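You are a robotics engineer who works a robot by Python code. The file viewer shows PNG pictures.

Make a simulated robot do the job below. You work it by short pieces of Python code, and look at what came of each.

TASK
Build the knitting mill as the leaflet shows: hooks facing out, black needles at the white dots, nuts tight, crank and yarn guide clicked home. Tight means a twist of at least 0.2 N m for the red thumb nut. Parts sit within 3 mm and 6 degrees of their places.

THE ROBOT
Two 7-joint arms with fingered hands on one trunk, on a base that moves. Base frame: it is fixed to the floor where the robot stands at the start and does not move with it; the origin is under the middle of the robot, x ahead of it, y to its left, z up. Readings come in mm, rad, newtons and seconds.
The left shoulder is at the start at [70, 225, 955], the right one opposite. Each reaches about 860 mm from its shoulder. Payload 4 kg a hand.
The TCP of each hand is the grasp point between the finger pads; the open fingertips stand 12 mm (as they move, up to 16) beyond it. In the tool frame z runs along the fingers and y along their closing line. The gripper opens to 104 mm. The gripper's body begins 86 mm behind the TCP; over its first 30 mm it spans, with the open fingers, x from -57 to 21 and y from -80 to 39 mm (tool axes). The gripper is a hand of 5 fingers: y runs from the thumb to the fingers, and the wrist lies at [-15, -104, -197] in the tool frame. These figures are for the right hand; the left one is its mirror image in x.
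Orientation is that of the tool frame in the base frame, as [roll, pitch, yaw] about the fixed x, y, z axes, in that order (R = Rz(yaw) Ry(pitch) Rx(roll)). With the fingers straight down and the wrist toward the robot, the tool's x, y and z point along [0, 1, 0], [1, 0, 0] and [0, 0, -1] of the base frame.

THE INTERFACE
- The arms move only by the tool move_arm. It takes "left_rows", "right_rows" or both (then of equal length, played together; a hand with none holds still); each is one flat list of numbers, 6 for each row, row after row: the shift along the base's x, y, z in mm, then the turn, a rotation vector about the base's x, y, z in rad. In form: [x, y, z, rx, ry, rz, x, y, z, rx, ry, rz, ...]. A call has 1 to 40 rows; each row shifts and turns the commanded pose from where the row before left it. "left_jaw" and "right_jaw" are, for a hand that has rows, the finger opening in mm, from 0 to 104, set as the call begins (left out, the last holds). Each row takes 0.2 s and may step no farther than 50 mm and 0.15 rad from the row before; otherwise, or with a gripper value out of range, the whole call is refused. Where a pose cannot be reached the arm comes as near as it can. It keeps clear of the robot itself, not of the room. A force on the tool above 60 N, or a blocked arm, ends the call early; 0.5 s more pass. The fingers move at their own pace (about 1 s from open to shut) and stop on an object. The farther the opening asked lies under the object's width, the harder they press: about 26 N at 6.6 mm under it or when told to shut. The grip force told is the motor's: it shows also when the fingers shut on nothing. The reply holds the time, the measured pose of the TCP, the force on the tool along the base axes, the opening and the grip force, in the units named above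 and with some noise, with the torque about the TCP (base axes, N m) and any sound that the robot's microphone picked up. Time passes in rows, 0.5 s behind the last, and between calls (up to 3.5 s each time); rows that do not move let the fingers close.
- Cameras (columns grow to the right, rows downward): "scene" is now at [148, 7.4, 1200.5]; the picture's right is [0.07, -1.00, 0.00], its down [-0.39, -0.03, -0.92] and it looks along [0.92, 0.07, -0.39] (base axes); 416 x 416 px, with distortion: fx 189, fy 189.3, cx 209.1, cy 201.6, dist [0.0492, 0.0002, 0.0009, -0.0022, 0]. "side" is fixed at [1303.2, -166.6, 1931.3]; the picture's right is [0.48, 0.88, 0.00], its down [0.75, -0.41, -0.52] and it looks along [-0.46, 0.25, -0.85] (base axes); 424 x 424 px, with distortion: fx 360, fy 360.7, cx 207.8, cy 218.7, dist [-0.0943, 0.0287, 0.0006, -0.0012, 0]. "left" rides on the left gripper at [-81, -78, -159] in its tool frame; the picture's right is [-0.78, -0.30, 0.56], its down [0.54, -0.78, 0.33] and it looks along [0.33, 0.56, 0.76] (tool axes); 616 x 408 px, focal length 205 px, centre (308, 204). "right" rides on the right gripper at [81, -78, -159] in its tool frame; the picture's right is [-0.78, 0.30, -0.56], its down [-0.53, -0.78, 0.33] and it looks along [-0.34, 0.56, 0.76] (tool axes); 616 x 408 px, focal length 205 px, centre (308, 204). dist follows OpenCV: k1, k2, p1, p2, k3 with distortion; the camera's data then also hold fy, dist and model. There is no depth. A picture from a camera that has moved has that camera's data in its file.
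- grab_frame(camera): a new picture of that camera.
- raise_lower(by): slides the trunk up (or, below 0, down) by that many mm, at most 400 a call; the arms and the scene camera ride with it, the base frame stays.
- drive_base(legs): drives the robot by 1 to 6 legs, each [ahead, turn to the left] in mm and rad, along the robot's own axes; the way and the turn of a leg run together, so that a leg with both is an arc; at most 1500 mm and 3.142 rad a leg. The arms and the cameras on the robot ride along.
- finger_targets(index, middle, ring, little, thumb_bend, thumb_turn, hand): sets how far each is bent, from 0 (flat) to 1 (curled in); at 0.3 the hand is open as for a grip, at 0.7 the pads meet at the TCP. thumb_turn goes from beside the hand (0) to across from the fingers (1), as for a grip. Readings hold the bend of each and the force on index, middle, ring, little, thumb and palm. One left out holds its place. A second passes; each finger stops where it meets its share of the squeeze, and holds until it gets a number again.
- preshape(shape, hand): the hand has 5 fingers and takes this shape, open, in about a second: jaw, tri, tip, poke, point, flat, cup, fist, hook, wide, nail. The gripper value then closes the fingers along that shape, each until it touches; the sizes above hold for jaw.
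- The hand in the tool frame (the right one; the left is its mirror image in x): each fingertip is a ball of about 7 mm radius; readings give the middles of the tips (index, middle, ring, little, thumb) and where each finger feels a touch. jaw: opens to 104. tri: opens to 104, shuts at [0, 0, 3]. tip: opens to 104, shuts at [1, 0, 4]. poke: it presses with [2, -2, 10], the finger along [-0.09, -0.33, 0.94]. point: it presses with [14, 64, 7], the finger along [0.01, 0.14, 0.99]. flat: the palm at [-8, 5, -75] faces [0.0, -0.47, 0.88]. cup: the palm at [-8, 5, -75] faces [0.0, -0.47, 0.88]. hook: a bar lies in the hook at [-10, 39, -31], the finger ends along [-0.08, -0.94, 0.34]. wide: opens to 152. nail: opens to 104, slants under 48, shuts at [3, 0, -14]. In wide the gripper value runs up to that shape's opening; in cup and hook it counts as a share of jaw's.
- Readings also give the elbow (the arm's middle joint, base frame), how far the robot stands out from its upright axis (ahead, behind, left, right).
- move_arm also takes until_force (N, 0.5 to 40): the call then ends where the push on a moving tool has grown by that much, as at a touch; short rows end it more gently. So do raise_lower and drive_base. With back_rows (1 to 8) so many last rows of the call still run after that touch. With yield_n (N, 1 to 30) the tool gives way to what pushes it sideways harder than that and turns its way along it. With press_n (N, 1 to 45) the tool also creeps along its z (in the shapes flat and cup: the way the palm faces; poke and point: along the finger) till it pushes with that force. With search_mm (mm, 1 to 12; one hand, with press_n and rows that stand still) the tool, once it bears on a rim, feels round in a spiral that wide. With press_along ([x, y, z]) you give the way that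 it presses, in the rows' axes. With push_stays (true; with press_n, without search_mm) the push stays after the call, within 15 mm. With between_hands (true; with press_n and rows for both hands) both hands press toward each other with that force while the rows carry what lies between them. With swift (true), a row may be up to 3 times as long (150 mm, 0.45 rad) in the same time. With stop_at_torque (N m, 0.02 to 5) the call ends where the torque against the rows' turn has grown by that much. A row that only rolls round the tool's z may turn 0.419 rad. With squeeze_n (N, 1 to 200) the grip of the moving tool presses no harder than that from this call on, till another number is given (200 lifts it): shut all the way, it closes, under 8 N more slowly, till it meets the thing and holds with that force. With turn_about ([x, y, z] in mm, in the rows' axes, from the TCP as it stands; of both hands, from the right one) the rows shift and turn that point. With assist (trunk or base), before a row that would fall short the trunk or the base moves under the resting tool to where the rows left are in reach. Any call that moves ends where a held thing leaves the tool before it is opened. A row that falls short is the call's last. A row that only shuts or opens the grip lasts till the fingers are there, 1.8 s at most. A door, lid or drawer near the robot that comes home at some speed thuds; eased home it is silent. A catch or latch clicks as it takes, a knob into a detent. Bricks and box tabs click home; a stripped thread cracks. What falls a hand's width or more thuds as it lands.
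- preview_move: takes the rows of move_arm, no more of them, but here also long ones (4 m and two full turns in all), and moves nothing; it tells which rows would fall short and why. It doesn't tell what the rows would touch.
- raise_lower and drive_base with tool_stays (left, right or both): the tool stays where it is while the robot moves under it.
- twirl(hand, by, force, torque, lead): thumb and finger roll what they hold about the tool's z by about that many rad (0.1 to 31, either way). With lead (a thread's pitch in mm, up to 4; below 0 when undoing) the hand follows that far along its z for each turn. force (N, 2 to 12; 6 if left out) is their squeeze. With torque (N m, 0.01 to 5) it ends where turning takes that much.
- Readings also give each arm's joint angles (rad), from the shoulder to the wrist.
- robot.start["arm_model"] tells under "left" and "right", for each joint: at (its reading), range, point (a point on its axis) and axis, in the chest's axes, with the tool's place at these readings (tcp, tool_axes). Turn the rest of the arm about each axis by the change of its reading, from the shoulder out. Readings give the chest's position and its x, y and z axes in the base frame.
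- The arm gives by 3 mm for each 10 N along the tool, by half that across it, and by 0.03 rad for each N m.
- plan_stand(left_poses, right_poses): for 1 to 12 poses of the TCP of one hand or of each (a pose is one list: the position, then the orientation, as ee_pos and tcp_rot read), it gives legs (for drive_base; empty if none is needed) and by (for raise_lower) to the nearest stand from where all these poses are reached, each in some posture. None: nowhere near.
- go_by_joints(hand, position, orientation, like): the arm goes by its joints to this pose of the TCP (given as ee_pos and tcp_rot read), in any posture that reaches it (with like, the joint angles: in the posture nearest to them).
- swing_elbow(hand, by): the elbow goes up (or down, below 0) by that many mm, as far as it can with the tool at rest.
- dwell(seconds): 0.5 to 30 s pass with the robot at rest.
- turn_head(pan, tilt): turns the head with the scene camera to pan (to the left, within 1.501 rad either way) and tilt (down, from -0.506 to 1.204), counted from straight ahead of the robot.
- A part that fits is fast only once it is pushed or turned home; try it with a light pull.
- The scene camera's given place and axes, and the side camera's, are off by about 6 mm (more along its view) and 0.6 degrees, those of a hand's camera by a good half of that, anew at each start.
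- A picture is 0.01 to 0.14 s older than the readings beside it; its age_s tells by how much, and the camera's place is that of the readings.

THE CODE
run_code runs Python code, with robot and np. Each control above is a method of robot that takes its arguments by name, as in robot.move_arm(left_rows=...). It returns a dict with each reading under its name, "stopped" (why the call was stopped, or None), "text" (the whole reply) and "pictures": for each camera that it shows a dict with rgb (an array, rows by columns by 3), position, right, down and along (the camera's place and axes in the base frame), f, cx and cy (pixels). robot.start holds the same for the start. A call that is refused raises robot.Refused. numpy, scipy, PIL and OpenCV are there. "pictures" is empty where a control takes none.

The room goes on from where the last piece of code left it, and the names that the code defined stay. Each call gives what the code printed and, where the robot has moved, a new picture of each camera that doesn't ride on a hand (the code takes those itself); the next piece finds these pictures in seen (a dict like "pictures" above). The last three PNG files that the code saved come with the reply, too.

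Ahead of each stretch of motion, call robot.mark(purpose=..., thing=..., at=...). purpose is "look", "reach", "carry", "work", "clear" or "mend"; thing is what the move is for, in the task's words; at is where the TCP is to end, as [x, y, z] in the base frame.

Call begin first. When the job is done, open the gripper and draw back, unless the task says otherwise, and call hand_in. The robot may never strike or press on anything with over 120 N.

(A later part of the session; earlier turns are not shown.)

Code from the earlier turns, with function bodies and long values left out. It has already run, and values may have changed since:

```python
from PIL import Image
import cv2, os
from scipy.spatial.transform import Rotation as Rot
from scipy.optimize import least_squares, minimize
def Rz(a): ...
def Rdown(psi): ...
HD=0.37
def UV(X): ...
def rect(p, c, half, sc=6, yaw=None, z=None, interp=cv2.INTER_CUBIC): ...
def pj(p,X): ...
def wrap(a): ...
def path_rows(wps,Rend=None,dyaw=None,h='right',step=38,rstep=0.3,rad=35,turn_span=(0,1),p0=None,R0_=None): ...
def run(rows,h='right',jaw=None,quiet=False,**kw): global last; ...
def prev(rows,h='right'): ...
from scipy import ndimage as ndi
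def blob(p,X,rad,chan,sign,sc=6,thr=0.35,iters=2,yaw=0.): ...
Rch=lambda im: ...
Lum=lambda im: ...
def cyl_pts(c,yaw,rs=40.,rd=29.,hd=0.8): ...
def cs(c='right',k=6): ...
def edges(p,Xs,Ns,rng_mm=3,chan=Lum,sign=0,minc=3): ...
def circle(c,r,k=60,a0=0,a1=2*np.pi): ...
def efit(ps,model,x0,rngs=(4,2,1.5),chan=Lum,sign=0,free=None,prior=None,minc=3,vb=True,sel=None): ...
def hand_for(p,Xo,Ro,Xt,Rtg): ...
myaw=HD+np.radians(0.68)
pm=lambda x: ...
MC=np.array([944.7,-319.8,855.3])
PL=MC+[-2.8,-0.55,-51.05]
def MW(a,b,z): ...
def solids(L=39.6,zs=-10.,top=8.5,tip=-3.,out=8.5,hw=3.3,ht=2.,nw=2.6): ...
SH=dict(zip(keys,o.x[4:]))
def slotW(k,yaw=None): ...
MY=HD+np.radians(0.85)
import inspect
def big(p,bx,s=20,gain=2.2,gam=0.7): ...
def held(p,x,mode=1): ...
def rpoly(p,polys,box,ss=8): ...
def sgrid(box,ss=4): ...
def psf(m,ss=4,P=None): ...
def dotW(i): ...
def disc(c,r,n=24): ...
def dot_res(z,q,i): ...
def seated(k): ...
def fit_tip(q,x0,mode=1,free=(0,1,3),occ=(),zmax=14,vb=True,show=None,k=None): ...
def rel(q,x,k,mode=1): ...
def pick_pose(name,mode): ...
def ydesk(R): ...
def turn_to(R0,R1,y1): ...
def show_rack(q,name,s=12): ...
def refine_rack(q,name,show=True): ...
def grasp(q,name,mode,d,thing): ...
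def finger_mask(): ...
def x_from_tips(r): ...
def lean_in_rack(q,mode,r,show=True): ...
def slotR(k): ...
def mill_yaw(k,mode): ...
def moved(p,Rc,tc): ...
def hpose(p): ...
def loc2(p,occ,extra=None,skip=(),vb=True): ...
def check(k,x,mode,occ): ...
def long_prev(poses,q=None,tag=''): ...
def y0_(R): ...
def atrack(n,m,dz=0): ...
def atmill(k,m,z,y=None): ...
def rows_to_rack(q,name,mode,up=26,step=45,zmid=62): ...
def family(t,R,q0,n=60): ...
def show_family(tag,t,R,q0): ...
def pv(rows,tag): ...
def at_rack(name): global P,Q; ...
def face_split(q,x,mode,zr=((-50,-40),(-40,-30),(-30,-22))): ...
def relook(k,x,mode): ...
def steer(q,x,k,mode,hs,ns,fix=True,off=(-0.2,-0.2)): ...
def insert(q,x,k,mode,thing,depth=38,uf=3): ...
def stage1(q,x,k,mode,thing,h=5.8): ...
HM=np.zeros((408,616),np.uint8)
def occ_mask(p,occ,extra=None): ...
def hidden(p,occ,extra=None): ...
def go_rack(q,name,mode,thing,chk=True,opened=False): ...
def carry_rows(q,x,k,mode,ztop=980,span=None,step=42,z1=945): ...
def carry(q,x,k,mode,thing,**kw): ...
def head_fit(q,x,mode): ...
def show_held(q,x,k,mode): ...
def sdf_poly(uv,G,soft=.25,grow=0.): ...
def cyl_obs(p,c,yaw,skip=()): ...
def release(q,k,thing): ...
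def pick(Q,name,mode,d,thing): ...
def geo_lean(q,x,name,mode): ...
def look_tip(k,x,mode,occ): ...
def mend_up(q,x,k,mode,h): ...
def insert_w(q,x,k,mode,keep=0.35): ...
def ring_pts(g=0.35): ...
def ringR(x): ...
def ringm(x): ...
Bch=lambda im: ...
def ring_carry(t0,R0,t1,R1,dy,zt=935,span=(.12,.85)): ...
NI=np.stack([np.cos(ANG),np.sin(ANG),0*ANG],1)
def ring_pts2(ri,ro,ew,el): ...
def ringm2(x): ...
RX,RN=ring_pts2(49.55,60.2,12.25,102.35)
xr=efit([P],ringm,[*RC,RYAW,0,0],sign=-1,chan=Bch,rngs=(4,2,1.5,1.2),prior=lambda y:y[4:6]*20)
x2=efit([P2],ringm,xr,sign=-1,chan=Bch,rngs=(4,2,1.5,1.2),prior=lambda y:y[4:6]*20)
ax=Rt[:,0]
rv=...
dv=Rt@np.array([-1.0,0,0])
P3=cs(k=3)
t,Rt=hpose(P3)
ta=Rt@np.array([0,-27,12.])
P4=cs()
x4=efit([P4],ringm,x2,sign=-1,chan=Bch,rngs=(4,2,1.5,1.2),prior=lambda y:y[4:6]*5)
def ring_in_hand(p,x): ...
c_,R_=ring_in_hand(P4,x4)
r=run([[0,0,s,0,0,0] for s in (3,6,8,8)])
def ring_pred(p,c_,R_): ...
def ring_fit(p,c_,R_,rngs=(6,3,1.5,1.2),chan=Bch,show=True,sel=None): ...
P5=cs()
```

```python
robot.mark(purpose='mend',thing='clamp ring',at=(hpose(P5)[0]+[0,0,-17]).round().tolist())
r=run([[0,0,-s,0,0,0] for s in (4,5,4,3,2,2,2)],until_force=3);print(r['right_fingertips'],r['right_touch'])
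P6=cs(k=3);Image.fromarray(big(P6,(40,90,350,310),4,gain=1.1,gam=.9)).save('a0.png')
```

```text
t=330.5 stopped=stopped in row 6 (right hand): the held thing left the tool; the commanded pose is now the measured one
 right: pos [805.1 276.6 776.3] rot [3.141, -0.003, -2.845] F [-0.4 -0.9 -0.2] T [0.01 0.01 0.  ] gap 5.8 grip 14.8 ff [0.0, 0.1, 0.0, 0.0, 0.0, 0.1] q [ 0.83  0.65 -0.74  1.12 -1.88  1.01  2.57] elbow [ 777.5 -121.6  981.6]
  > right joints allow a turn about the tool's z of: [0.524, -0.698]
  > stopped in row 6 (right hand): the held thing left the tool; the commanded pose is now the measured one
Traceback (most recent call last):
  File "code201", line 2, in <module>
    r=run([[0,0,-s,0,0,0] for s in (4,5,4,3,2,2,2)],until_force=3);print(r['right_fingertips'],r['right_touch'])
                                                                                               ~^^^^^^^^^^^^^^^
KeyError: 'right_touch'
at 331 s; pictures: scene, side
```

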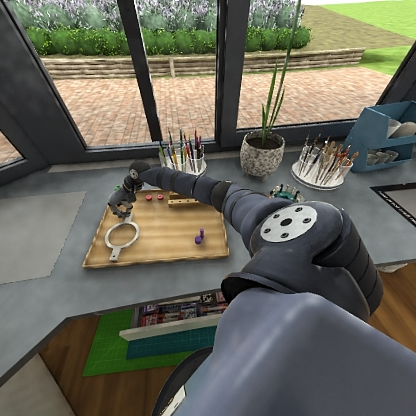

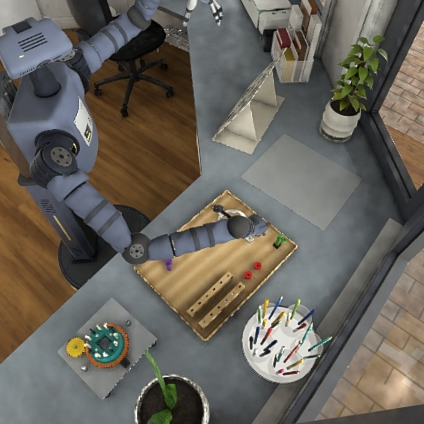

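```python
P6=cs();x6=efit([P6],ringm,xr,sign=-1,chan=Bch,rngs=(8,5,3,1.5,1.2),prior=lambda y:y[4:6]*20);print(UV(x6[:3]),np.degrees(x6[3]-HD).round(2),x6[4:])
b=(40,90,350,310);im=big(P6,b,4,gain=1.1,gam=.9);uv=(pj(P6,ringm(x6)[0])-b[:2]+.5)*4-.5
for u,v in uv: cv2.circle(im,(int(round(u)),int(round(v))),1,(255,0,0),-1)
Image.fromarray(im).save('a0.png')
Image.fromarray(np.clip(rect(P6,x6[:3],(120,125),4,yaw=x6[3]),0,255).astype(np.uint8)).save('a1.png')
```

```text
n [215] med 0.11 inl 205
[768.46 -28.14 764.89] -7.95 [0. 0.]
at 331 s; pictures: a0.png, a1.png
```

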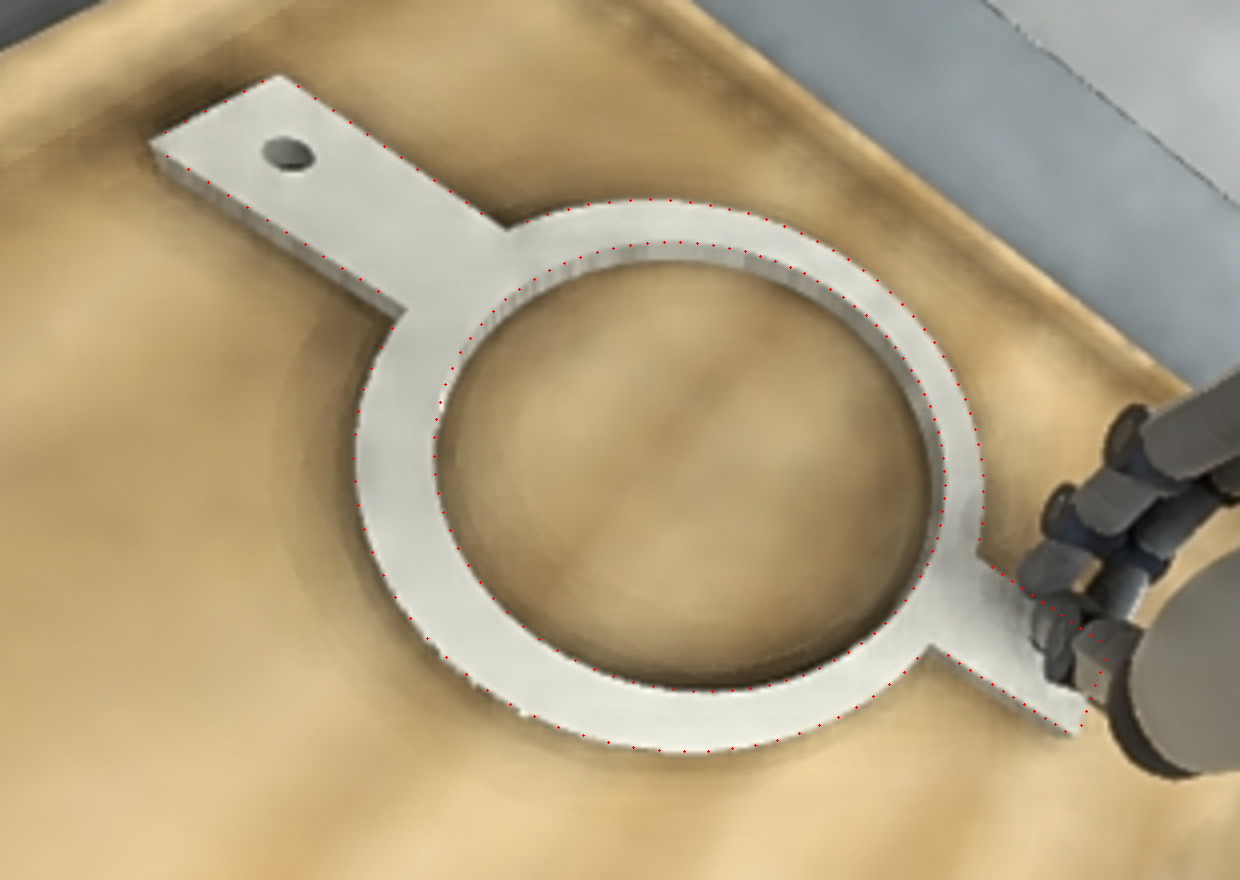

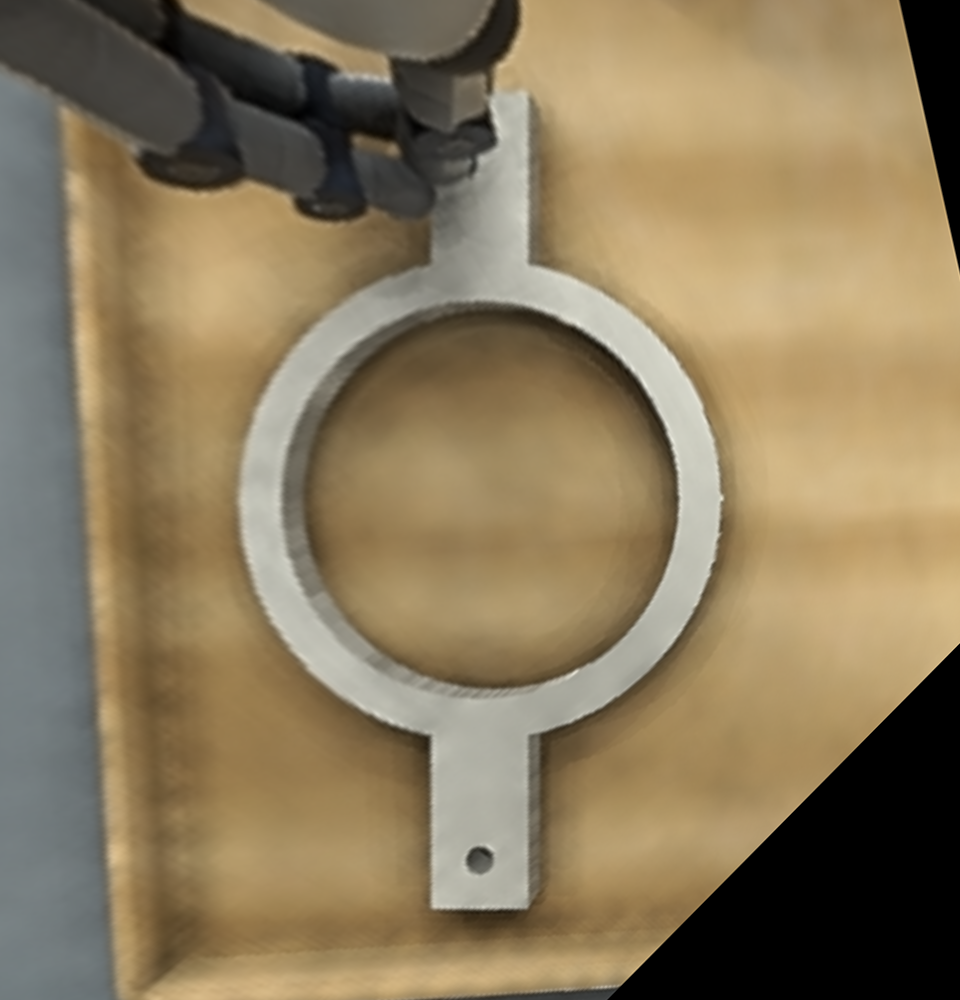

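```python
t0,R0=hpose(P6);Rg=Rdown(x6[3]+np.pi/2);hov=x6[:3]+Rg@[2.5,0,0];hov[2]=x6[2]+24
rows=path_rows([t0+[0,0,14],hov],Rg,p0=t0,R0_=R0,step=30,rad=8)
if prev(rows+[[0,0,-19,0,0,0]]*2):
    robot.mark(purpose='reach',thing='clamp ring',at=hov.round().tolist());r=run(rows,jaw=60)
    last=robot.preshape(shape='wide',hand='right');print(last['right_fingertips'],last['right_finger_gap'],last['right_bend'])
    P7=cs();Image.fromarray(P7['rgb']).resize((1232,816),Image.BICUBIC).save('a1.png')
```

```text
7 rows: every row is in reach
t=331.9 stopped=None
 right: pos [724.5 251.2 788.8] rot [3.141, 0.002, -2.909] F [-1.2  0.   0.3] T [0.01 0.04 0.  ] gap 58.7 grip 0.0 ff [0.0, 0.0, 0.1, 0.0, 0.0, 0.0] q [ 0.7   0.72 -0.78  1.53 -2.11  1.02  3.01] elbow [ 784.6 -155.4  971.2]
  > right joints allow a turn about the tool's z of: [0.0, -1.745]
[[5.9, 81.0, -13.4], [-10.7, 82.1, -12.9], [-28.5, 76.4, -12.1], [-46.0, 69.9, -29.3], [-0.8, -83.1, -13.6]] 150.1 [0.15, 0.17, 0.19, 0.13, 0.0, 1.0]
at 333 s; pictures: scene, side, a1.png
```

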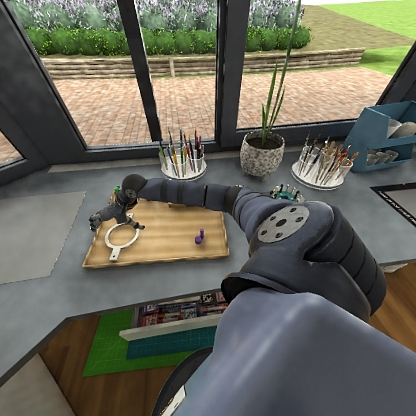

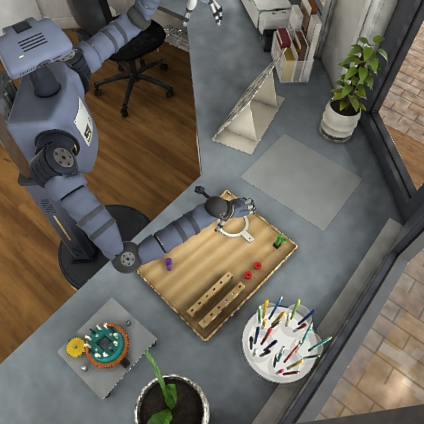

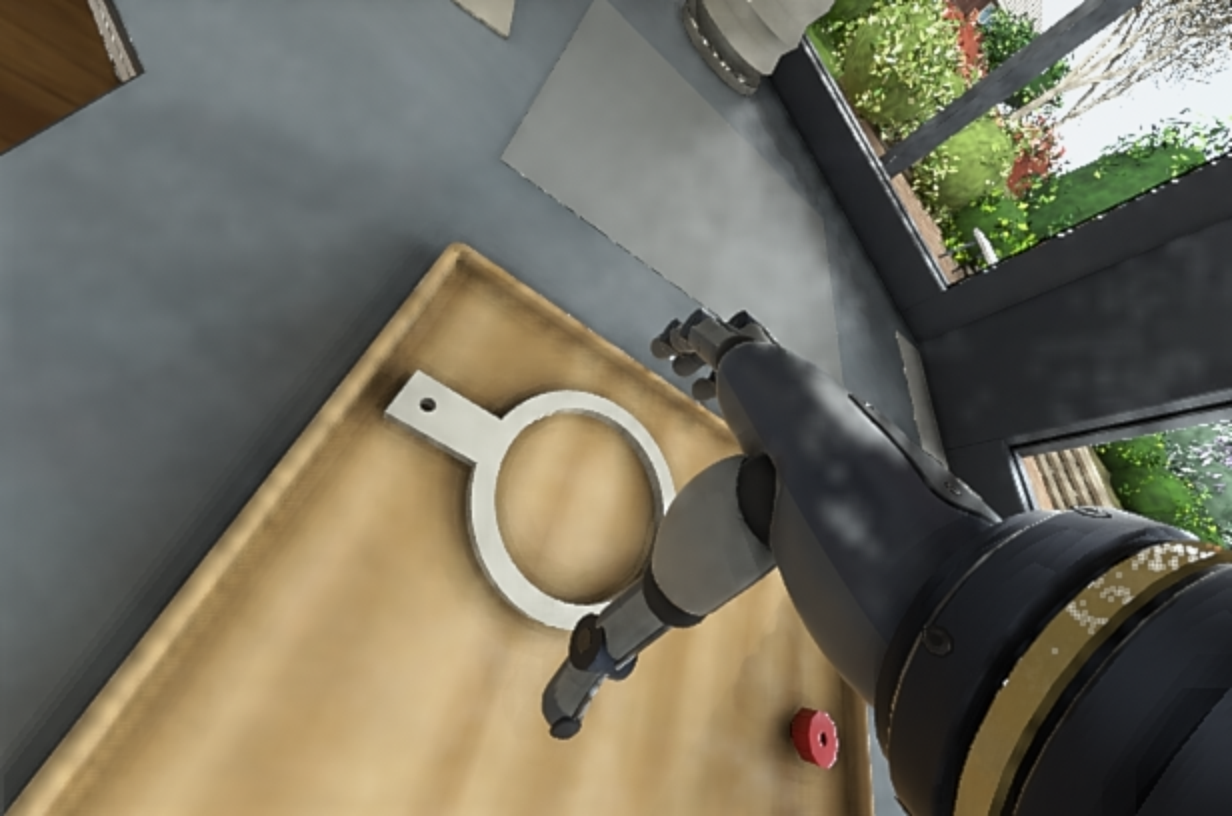

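```python
x7_=efit([P7],ringm,x6,sign=-1,chan=Bch,rngs=(4,2,1.5,1.2),prior=lambda y:y[4:6]*20);c_,R_=ring_in_hand(P7,x7_);print(c_,Rot.from_matrix(R_@np.diag([-1,1,-1])).as_rotvec())
t0,R0=hpose(P7);dv=R0@np.array([c_[0]+3,c_[1]+0.8,c_[2]+7.3+6-8])
robot.mark(purpose='reach',thing='clamp ring',at=(t0+dv-[0,0,8]).round().tolist())
r=run([[dv[0]*f,dv[1]*f,dv[2]*g,0,0,0] for f,g in [(.5,.2),(.5,.3),(0,.3),(0,.2)]],jaw=131);print(r['right_fingertips'])
P8=cs();x8_,c8,R8=ring_fit(P8,(x7_[:3]-hpose(P8)[0])@hpose(P8)[1],R_,rngs=(4,2,1.5,1.2),show=False)
Image.fromarray(big(P8,(180,130,400,380),4,gain=1.1,gam=.9)).save('a0.png')
```

```text
n [167] med 0.07 inl 158
[-3.02  0.35 25.46] [-0.  0.  0.]
t=334.1 stopped=None
 right: pos [724.3 252.2 757.3] rot [3.136, 0.0, -2.908] F [-0.1 -0.3  0.4] T [ 0.06  0.03 -0.02] gap 131.6 grip 0.0 ff [0.0, 0.6, 0.0, 0.1, 0.1, 0.0] q [ 0.67  0.69 -0.78  1.46 -2.12  0.95  2.96] elbow [ 775.8 -157.8  960.3]
  > right joints allow a turn about the tool's z of: [0.0, -1.571]
[[5.1, 70.8, -6.9], [-11.1, 73.3, -5.8], [-26.9, 74.1, -9.1], [-42.6, 69.4, -29.3], [0.1, -73.5, -6.1]]
  n [160] med 0.09 inl 151
ring in hand [-2.93 -0.69 -5.75] tilt [0.01 0.  ] axes [-0. -0.  0.]
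at 334 s; pictures: scene, side, a0.png
```

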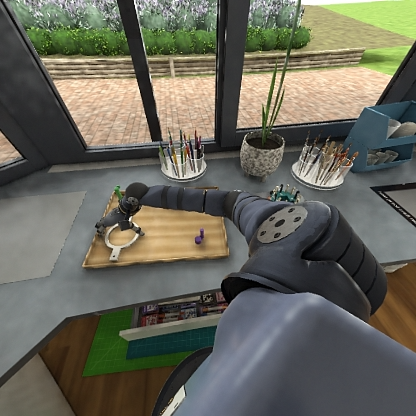

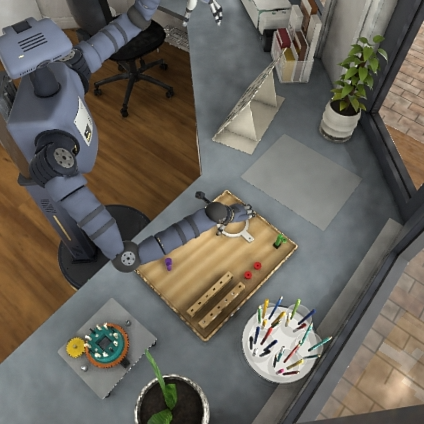

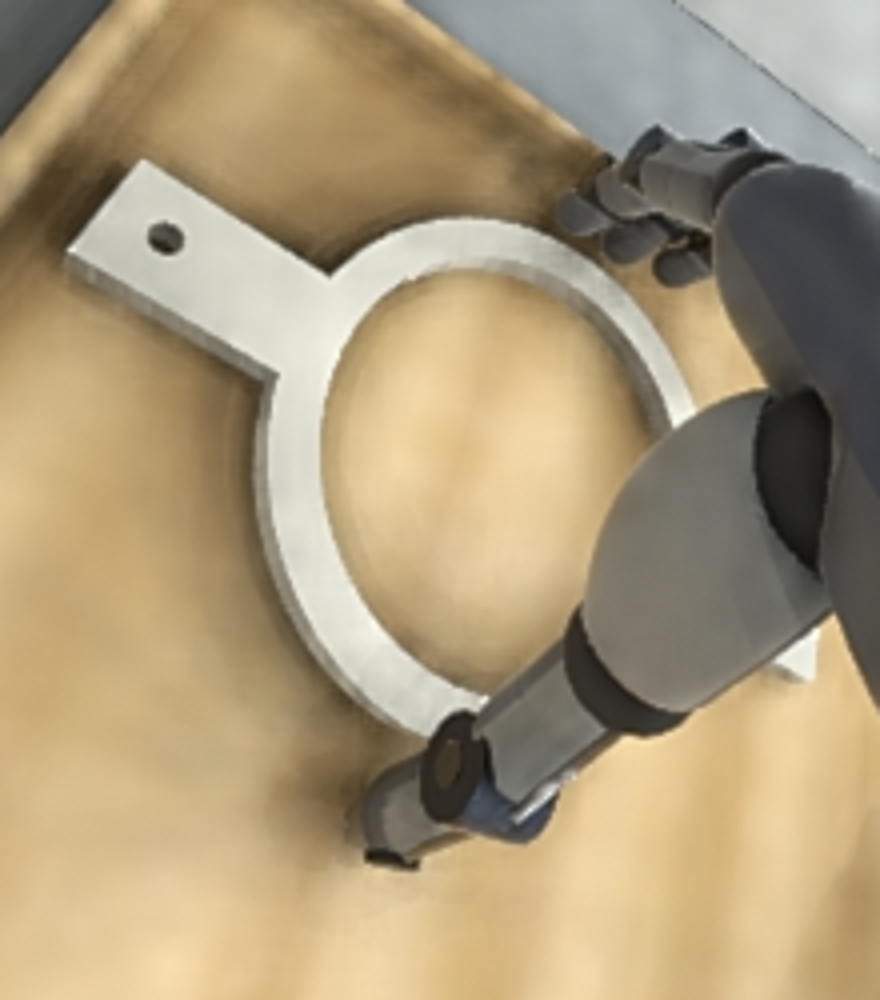

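```python
robot.mark(purpose='reach',thing='clamp ring',at=(hpose(P8)[0]+[0,0,1.5]).round().tolist())
r=run([[0,0,0.7,0,0,0],[0,0,0.7,0,0,0],[0]*6,[0]*6],jaw=105,squeeze_n=12);print(r['right_fingertips'],r.get('right_touch'))
P9=cs();x9_,c9,R9=ring_fit(P9,c8,R8,rngs=(4,2,1.5,1.2),show=False)
Image.fromarray(big(P9,(180,130,400,380),4,gain=1.1,gam=.9)).save('a0.png')
```

```text
t=335.6 stopped=None
 right: pos [724.3 252.6 761.9] rot [3.129, 0.001, -2.909] F [-1.   0.7  6.1] T [0.19 0.05 0.  ] gap 108.2 grip 11.2 ff [10.2, 4.1, 2.1, 0.0, 13.3, 0.1] q [ 0.67  0.69 -0.78  1.47 -2.12  0.95  2.96] elbow [ 776.2 -154.6  959.9]
  > left_mean force: [0.04, -0.15, -0.09]
  > right_mean force: [-0.84, -0.05, 7.8]
  > right joints allow a turn about the tool's z of: [0.0, -1.571]
[[7.0, 63.6, -0.2], [-11.2, 64.5, 1.2], [-27.8, 61.2, -0.8], [-42.2, 54.0, -17.3], [0.2, -64.4, 0.4]] [[6.0, 59.8, -0.6], [-8.4, 66.5, 5.2], [-24.6, 57.5, -0.8], None, [-1.5, -59.2, -1.1]]
  n [145] med 0.11 inl 133
ring in hand [-3.17  1.64 -1.02] tilt [-0. -0.] axes [ 0.01 -0.   -0.  ]
at 336 s; pictures: scene, side, a0.png
```

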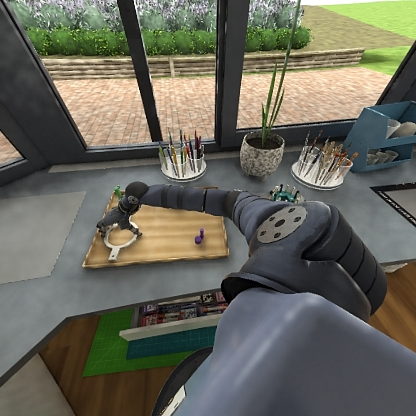

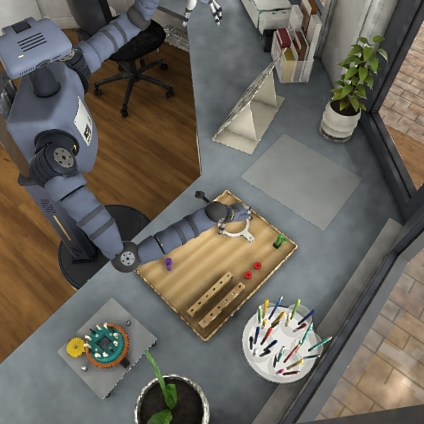

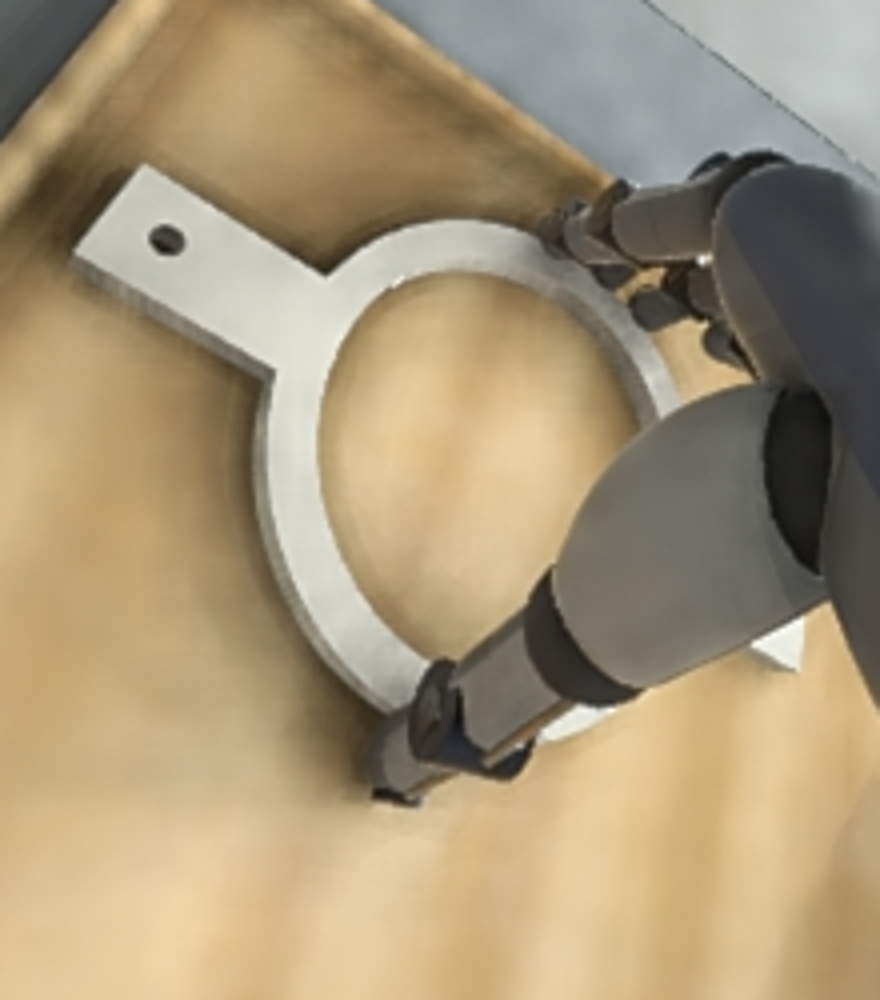

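```python
robot.mark(purpose='carry',thing='clamp ring',at=(hpose(P9)[0]+[0,0,25]).round().tolist())
r=run([[0,0,s,0,0,0] for s in (3,6,9,9)]);print(r['right_fingertips'],r.get('right_touch'))
P10=cs();x10,c10,R10=ring_fit(P10,c9,R9,rngs=(6,3,1.5,1.2),show=False)
def show_ring(p,x,b=(180,130,400,380),s=4,name='a0.png',extra=None):
    im=big(p,b,s,gain=1.1,gam=.9);uv=(pj(p,ringm(x)[0])-b[:2]+.5)*s-.5
    for u,v in uv: cv2.circle(im,(int(round(u)),int(round(v))),1,(255,0,0),-1)
    if extra is not None:
        for u,v in (pj(p,extra)-b[:2]+.5)*s-.5: cv2.circle(im,(int(round(u)),int(round(v))),1,(0,0,255),-1)
    Image.fromarray(im).save(name)
show_ring(P10,x10)
```

```text
t=336.9 stopped=None
 right: pos [724.3 251.6 785.2] rot [3.14, 0.002, -2.909] F [-0.6  0.4 -0.8] T [ 0.    0.   -0.01] gap 109.3 grip 11.7 ff [9.0, 2.3, 2.4, 0.0, 13.3, 0.1] q [ 0.7   0.71 -0.77  1.52 -2.11  1.01  3.  ] elbow [ 783.8 -155.9  969.2]
  > right joints allow a turn about the tool's z of: [0.0, -1.571]
[[6.3, 63.6, 1.4], [-11.2, 64.5, 1.2], [-27.8, 61.2, -0.8], [-42.2, 54.0, -17.3], [0.2, -64.4, 0.4]] [[4.9, 59.3, 0.7], [-9.3, 59.5, 1.6], [-26.2, 55.6, -0.2], None, [-0.9, -59.5, -0.7]]
  n [134] med 0.11 inl 120
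ring in hand [-3.35  1.29 -0.86] tilt [-0.01 -0.01] axes [ 0.01 -0.02  0.  ]
at 337 s; pictures: scene, side, a0.png
```

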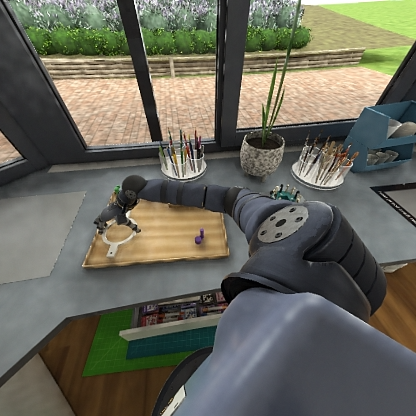

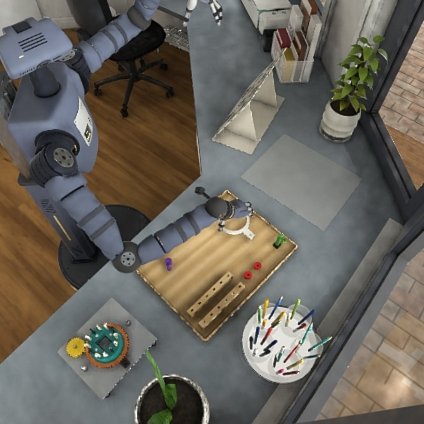

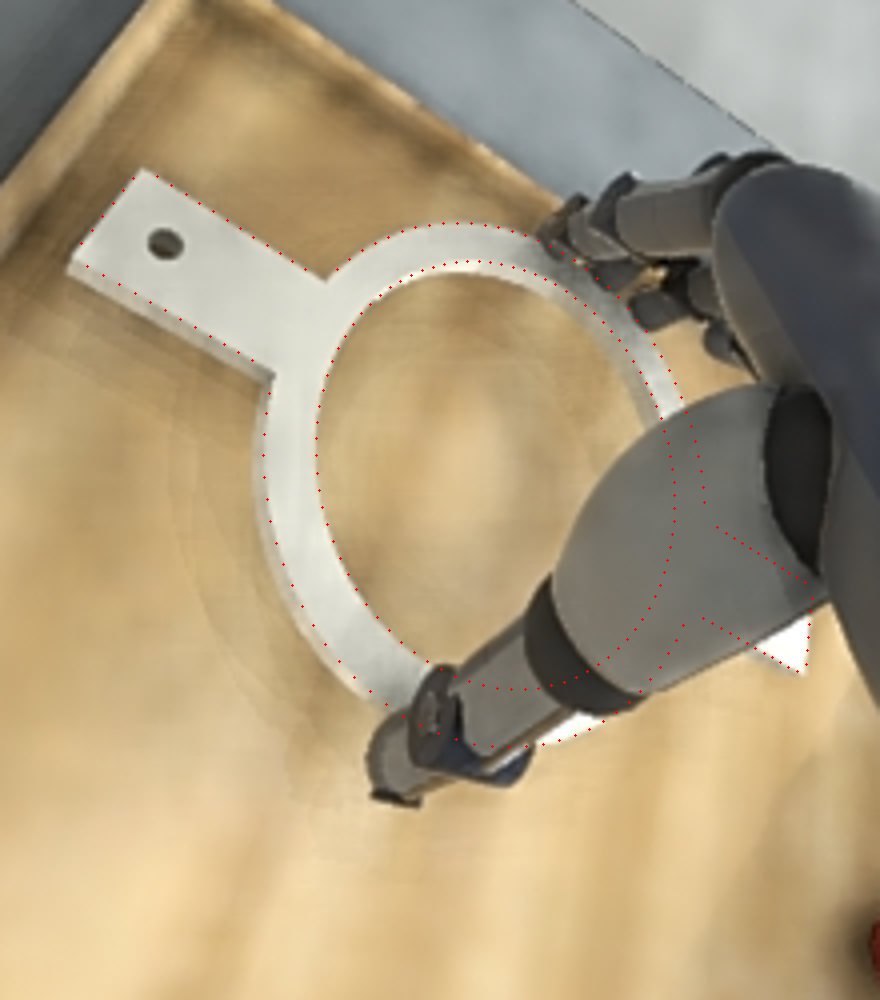

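```python
t,Rt=hpose(P10);sc=6
ys=np.arange(-100,100,1/sc);zs=np.arange(-110,20,1/sc);Y,Z=np.meshgrid(ys,zs)
X=t+np.stack([0*Y+2,Y,Z],-1).reshape(-1,3)@Rt.T;uv=pj(P10,X).reshape(*Y.shape,2).astype(np.float32)
im=np.clip((cv2.remap(P10['f32'],uv[...,0],uv[...,1],cv2.INTER_CUBIC)/255*1.3).clip(0,1)**.8*255,0,255).astype(np.uint8).copy()
for y in range(-100,100,20): cv2.line(im,(int((y+100)*sc),0),(int((y+100)*sc),im.shape[0]),(0,0,255),1);cv2.putText(im,str(y),(int((y+100)*sc)+2,12),0,.45,(0,0,255),1)
for z in range(-100,20,10): cv2.line(im,(0,int((z+110)*sc)),(im.shape[1],int((z+110)*sc)),(0,0,255),1);cv2.putText(im,str(z),(2,int((z+110)*sc)-2),0,.45,(0,0,255),1)
for s in (-1,1): cv2.rectangle(im,(int((1.3+s*38+100)*sc),int((-49+110)*sc)),(int((1.3+s*48+100)*sc),int((-13+110)*sc)),(255,0,0),1)
Image.fromarray(im).save('a0.png')
```

```text
at 337 s; pictures: a0.png
```

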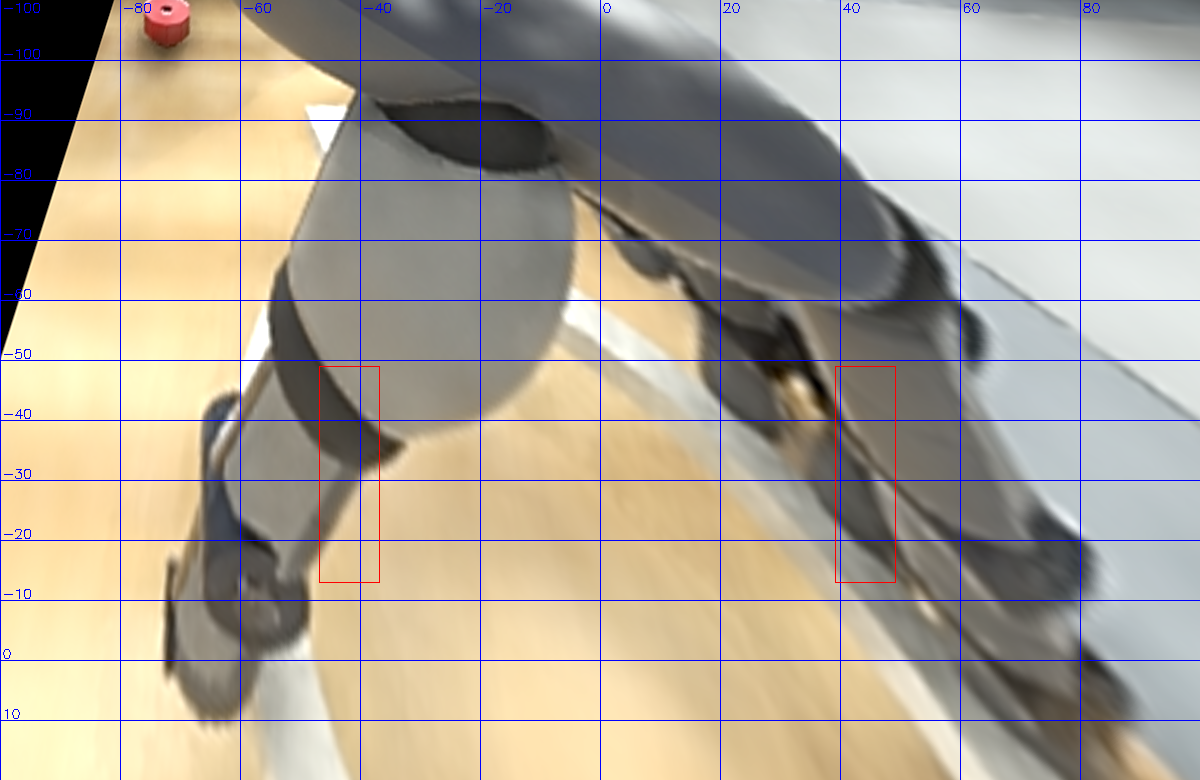

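```python
def ring_goal(p,x,z,sgn,c=None,yaw=None):
    """hand pose that puts the ring level with its top at z; sgn picks which way its +x ear points"""
    c=MW(-0.3,0,z) if c is None else np.array([c[0],c[1],z]);yw=(myaw if yaw is None else yaw)+sgn*np.pi/2
    return hand_for(p,x[:3],ringR(x),c,Rz(yw))
t0,R0=hpose(P10)
for sgn in (-1,1):
    t1,R1=ring_goal(P10,x10,906,sgn);print(sgn,ydesk(R1),t1)
    for sp in ((.1,.85),(.35,.95)):
        rows=path_rows([[t0[0],t0[1],850],[t1[0],t1[1]+90,935],t1+[0,0,25],t1],R1,p0=t0,R0_=R0,rad=45,step=36,turn_span=sp)+[[0,0,-25,0,0,0]]*2;pv(rows,str(sp))
```

```text
-1 0.7864583779293502 [ 941.98 -317.28  905.18]
(0.1, 0.85) 23 every row is in reach
(0.35, 0.95) 23 every row is in reach
1 -179.21354162207066 [ 946.87 -322.55  905.18]
(0.1, 0.85) 23 every row is in reach
(0.35, 0.95) 24 every row is in reach
at 337 s; pictures: scene, side
```

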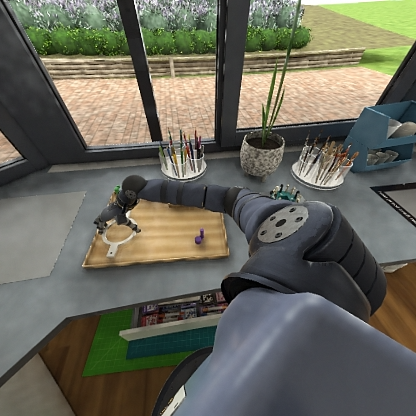

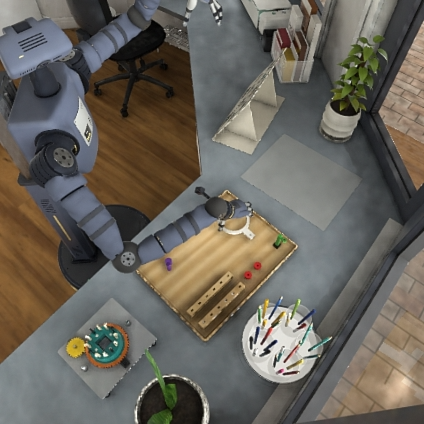

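```python
t1,R1=ring_goal(P10,x10,907,1)
rows=path_rows([[t0[0],t0[1],850],[t1[0],t1[1]+90,937],t1+[0,0,24],t1],R1,dyaw=np.radians(99),p0=t0,R0_=R0,rad=45,step=30,rstep=.12,turn_span=(.06,.85))
if prev(rows+[[0,0,-25,0,0,0]]*2):
    robot.mark(purpose='carry',thing='clamp ring',at=t1.round().tolist());r=run(rows);print(r['right_fingertips'],r.get('right_touch'))
    P11=cs(k=8);x11,c11,R11=ring_fit(P11,c10,R10,rngs=(3,1.5,1.2),show=False,chan=Lum)
    show_ring(P11,x11,b=(180,130,400,380),s=4)
```

```text
27 rows: every row is in reach
t=342.2 stopped=None
 right: pos [ 949.9 -320.1  905.4] rot [3.127, -0.012, -1.186] F [ 0.6 -0.8 -0.2] T [0.01 0.05 0.  ] gap 109.7 grip 11.8 ff [8.9, 1.5, 3.5, 0.1, 13.3, 0.0] q [ 0.28  1.96 -1.05  1.37 -0.88  1.64  0.11] elbow [ 804.  -379.5 1264.4]
  > right joints allow a turn about the tool's z of: [5.585, -5.411]
[[5.6, 63.4, 0.3], [-11.2, 64.4, 0.6], [-27.3, 61.1, 0.6], [-42.2, 54.0, -17.3], [0.1, -65.0, 0.4]] [[4.0, 58.7, 1.3], [-10.1, 58.2, 1.1], [-26.0, 55.2, 1.9], None, [-1.4, -60.0, -0.1]]
  n [98] med 0.09 inl 87
ring in hand [-3.8   0.33 -0.04] tilt [0.   0.04] axes [ 0.01  0.02 -0.  ]
at 342 s; pictures: scene, side, a0.png
```

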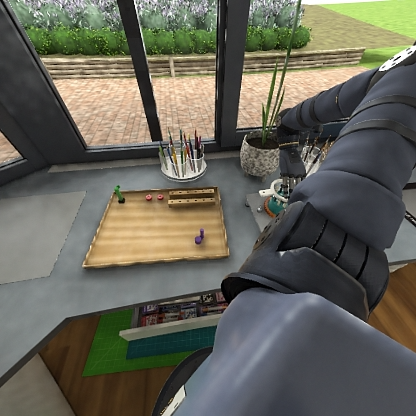

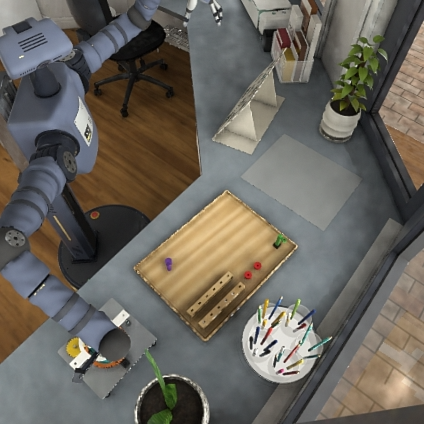

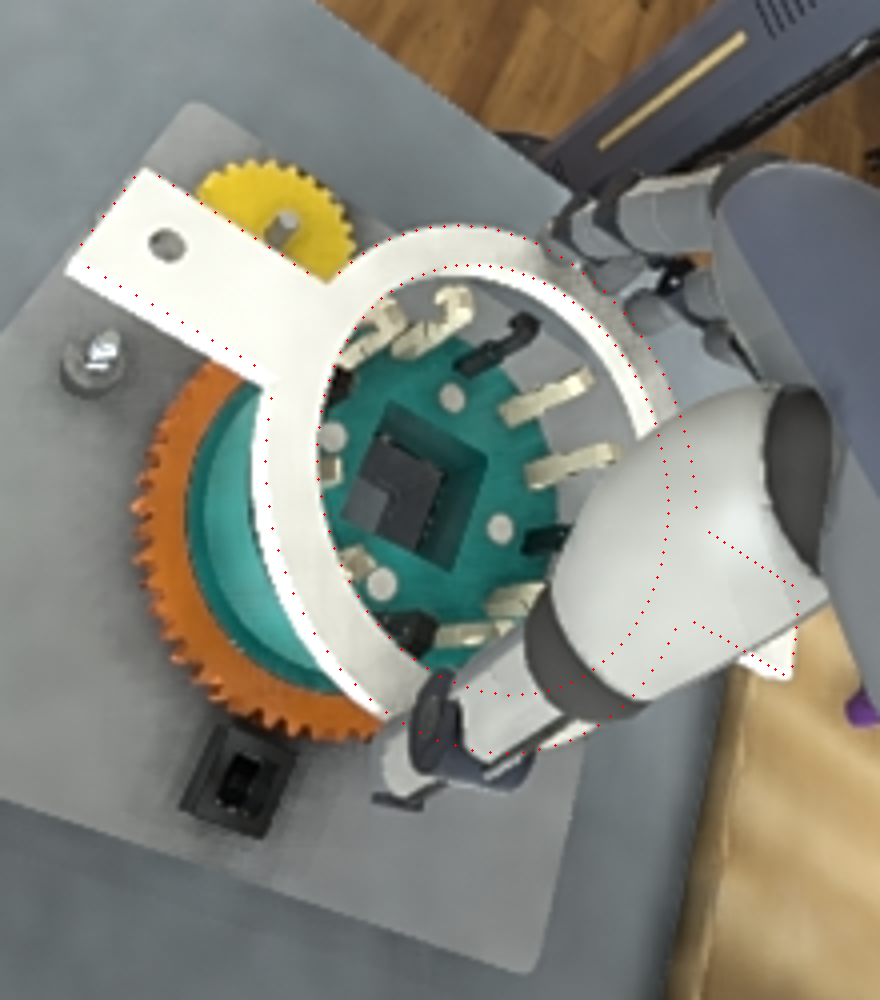

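```python
HW=np.zeros((408,616),np.uint8)
for poly in ([(362,760),(405,665),(470,650),(520,600),(548,570),(555,500),(620,420),(720,375),(700,330),(610,330),(535,230),(560,190),(640,160),(880,140),(880,620),(820,610),(640,725),(540,745),(520,795),(420,820),(370,810)],):
    cv2.fillPoly(HW,[np.round(np.array(poly)/4+[180,130]).astype(np.int32)],1)
HW=cv2.dilate(np.maximum(HW,np.pad(HM[:,395:],((0,0),(395,0)))),np.ones((5,5),np.uint8))
def sil_model(p,x0):
    R=ringR(x0);vis=np.sum((p['position']-(x0[:3]+RX@R.T))*(RN@R.T),1)>0
    def m(x):
        R=ringR(x);X=RX.copy();X[vis,2]=-x[6];return x[:3]+X@R.T,RN@R.T
    return m
def ring_fit2(p,x0,rt=7.0,free_t=False,chan=Lum,rngs=(2.5,1.5,1.2),mask=None,vb=True):
    mask=HW if mask is None else mask;x=np.append(x0[:6],rt)
    sel=lambda j,i,u: not mask[int(round(u[1])),int(round(u[0]))]
    x=efit([p],sil_model(p,x),x,sign=-1,chan=chan,rngs=rngs,free=list(range(7 if free_t else 6)),sel=sel,vb=vb);return x
for p,x0,ch in ((P10,x10,Bch),(P9,x9_,Bch),(P11,x11,Lum),(P11,x11,Bch)):
    x=ring_fit2(p,x0,free_t=True,chan=ch);c,R=ring_in_hand(p,x);print(c.round(2),Rot.from_matrix(R@np.diag([-1,1,-1])).as_rotvec().round(4),x[6].round(2))
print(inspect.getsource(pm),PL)
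```

```text
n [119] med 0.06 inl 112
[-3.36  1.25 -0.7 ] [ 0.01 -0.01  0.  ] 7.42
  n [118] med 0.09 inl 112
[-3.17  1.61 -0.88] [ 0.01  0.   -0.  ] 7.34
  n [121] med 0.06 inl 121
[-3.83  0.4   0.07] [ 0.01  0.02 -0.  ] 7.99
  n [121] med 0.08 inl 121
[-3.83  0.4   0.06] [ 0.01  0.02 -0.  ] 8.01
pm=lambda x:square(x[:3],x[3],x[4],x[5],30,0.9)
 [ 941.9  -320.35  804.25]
at 342 s; pictures: none, as the robot has not moved
```

```python
def ring_mask(p,x):
    m=np.zeros((408,616),np.uint8);R=ringR(x)
    for z in (0,-3.7,-7.4):
        P_=lambda V:np.round(pj(p,x[:3]+(V+[0,0,z])@R.T)*16).astype(np.int32);t=np.zeros_like(m)
        cv2.fillPoly(t,[P_(NI*60.2)],1,shift=4);cv2.fillPoly(t,[P_(np.array([[-102.4,-12.3,0],[102.4,-12.3,0],[102.4,12.3,0],[-102.4,12.3,0.]]))],1,shift=4);cv2.fillPoly(t,[P_(NI*49.5)],0,shift=4);m|=t
    return m
def needles_mask(p):
    m=np.zeros((408,616),np.uint8)
    for j in range(12):
        oo,RR=seated(j)
        for V in solids(L=26.2,**SH): cv2.fillConvexPoly(m,cv2.convexHull(np.round(pj(p,oo+V@RR.T)).astype(np.int32)),1)
    return m
def loc6(p,mask,vb=True,plate=True,w_rot=60):
    """rigid correction of the camera from the dots and the plate's edges"""
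    D=ndi.distance_transform_edt(1-mask);Pn=cyl_pts(MC,MY,40.05,29.05,0.4);q=p
    for it,rg in enumerate((4,2,1.5)):
        ob=[]
        for k in range(12,16):
            X=np.array(Pn[k]).reshape(3);u=pj(q,X)[0]
            if D[int(round(u[1])),int(round(u[0]))]>4.2:
                Xb,pk=blob(q,X,7 if it==0 else 6,Rch,1)
                if pk>30 and np.linalg.norm(Xb-X)<4.5: ob.append((X,pj(q,Xb)[0]))
        Xs,Ns=pm([*PL,myaw,103.3,115.6]);E=[e for e in edges(q,Xs,Ns,rg,Lum,-1,2) if D[int(e[1][1]),int(e[1][0])]>3] if plate else []
        I=np.array([e[0] for e in E],int);U=np.array([e[1] for e in E]);Nn=np.array([e[2] for e in E])
        def f(z):
            Rc=Rot.from_rotvec(z[3:]).as_matrix();T=lambda X:(X-MC)@Rc.T+MC+z[:3]
            r_=[(pj(q,T(X))[0]-u)*3 for X,u in ob]+[z[3:5]*w_rot,z[:3]*.01]
            if len(I): r_.append(np.sum((pj(q,T(Xs[I]))-U)*Nn,1)*.5)
            return np.concatenate(r_)
        s=least_squares(f,np.zeros(6),loss='cauchy',f_scale=max(.3,rg*.25),x_scale=[1,1,1,.005,.005,.005]);z=s.x
        Ri=Rot.from_rotvec(z[3:]).as_matrix().T;q=moved(q,Ri,MC-Ri@(MC+z[:3]))
    if vb: print('dots',len(ob),'res px',(s.fun[:2*len(ob)]/3).round(2).tolist(),'plate',len(I),np.median(abs(s.fun[2*len(ob)+5:]*2)).round(2) if len(I) else '','moved',(q['position']-p['position']).round(2))
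    return q
def studW(s,z): return MW(-0.5,s*90,z)
def ring_look(c,R,show=True):
    p=cs(k=8);x=ring_fit2(p,ring_pred(p,c,R),rt=7.6,rngs=(3,1.5,1.2));c2,R2=ring_in_hand(p,x)
    mask=(HW|ring_mask(p,x)|needles_mask(p));q=loc6(p,mask);x=ring_pred(q,c2,R2);Rr_=ringR(x);Rm=Rz(myaw)
    print('in hand',c2.round(2),Rot.from_matrix(R2@np.diag([-1,1,-1])).as_rotvec().round(3),'tips',last['right_fingertips'][0],last['right_fingertips'][4],last['right_finger forces'])
    cb=x[:3]-7.4*Rr_[:,2];print('bottom centre',((cb-MC)@Rm).round(2),'z',cb[2].round(1),'normal',(Rr_[:,2]@Rm).round(3),'yaw',np.degrees(wrap(x[3]-myaw-np.pi/2)).round(2))
    for s in (1,-1): h=cb+s*90*Rr_[:,0];print('  hole',s,((h-studW(s,838.5))@Rm).round(2))
    if show:
        ex=np.vstack([circle(studW(-1,816),7.5,24)[0],circle(studW(-1,838.5),3,12)[0],circle(MC,48.5,60)[0]]+[circle(dotW(i),4,8)[0] for i in range(4)]+[pm([*PL,myaw,103.3,115.6])[0]])
        show_ring(q,x,b=(180,150,340,330),s=6,extra=ex)
    return q,x,c2,R2
Q11r,x11,c11,R11=ring_look(c11,R11)
```

```text
n [122] med 0.09 inl 122
dots 3 res px [0.02, 0.02, -0.18, -0.17, 0.02, -0.33] plate 68 0.12 moved [-0.5  -0.59 -0.39]
in hand [-3.73  0.18 -0.17] [ 0.02  0.03 -0.01] tips [5.6, 63.4, 0.3] [0.1, -65.0, 0.4] [8.9, 1.5, 3.5, 0.1, 13.3, 0.0]
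bottom centre [ 3.99  0.57 43.33] z 898.6 normal [-0.    0.04  1.  ] yaw 0.35
  hole 1 [ 3.95  0.51 56.98]
  hole -1 [ 5.03  0.63 63.28]
at 342 s; pictures: a0.png
```

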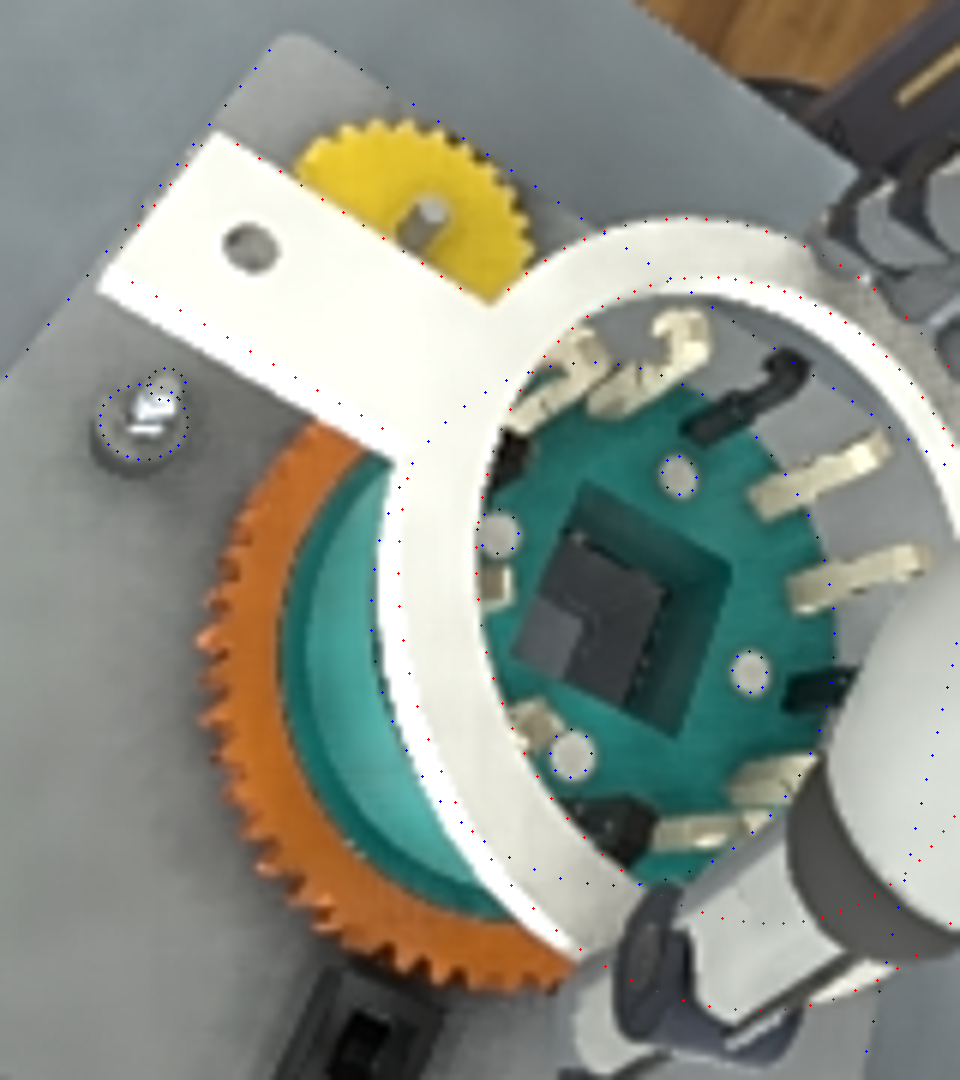

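```python
def ring_rows(q,x,z,n,gain=1.0):
    t0,R0=hpose(q);t1,R1=ring_goal(q,x,z,1);rv=Rot.from_matrix(R1@R0.T).as_rotvec();dv=t1-t0;dv[:2]*=gain
    return [[*(dv/n),*(rv*gain/n)]]*n,t1
rows,t1=ring_rows(Q11r,x11,901.5,3);print(np.round(rows[0],4))
robot.mark(purpose='carry',thing='clamp ring',at=t1.round().tolist());r=run(rows)
Q12r,x12,c12,R12=ring_look(c11,R11)
```

```text
[-1.23 -0.79 -1.55  0.01  0.01 -0.  ]
t=343.2 stopped=None
 right: pos [ 944.4 -323.8  901.6] rot [3.123, 0.021, -1.193] F [ 0.5 -0.7 -0.8] T [0.   0.03 0.  ] gap 109.7 grip 12.2 ff [8.9, 1.6, 3.5, 0.1, 13.2, 0.1] q [ 0.29  1.96 -1.09  1.37 -0.85  1.63  0.08] elbow [ 801.5 -384.3 1262.5]
  > right joints allow a turn about the tool's z of: [5.76, -5.236]
  n [122] med 0.1 inl 122
dots 2 res px [-0.15, -0.04, 0.06, -0.35] plate 80 0.08 moved [ 0.92 -0.51  0.08]
in hand [-3.74  0.14 -0.16] [ 0.01  0.03 -0.01] tips [5.6, 63.4, 0.3] [0.1, -65.0, 0.4] [8.9, 1.6, 3.5, 0.1, 13.2, 0.1]
bottom centre [-1.41  0.63 38.79] z 894.1 normal [0.   0.01 1.  ] yaw -0.01
  hole 1 [-0.9   0.63 54.97]
  hole -1 [-0.92  0.63 56.22]
at 343 s; pictures: scene, side, a0.png
```

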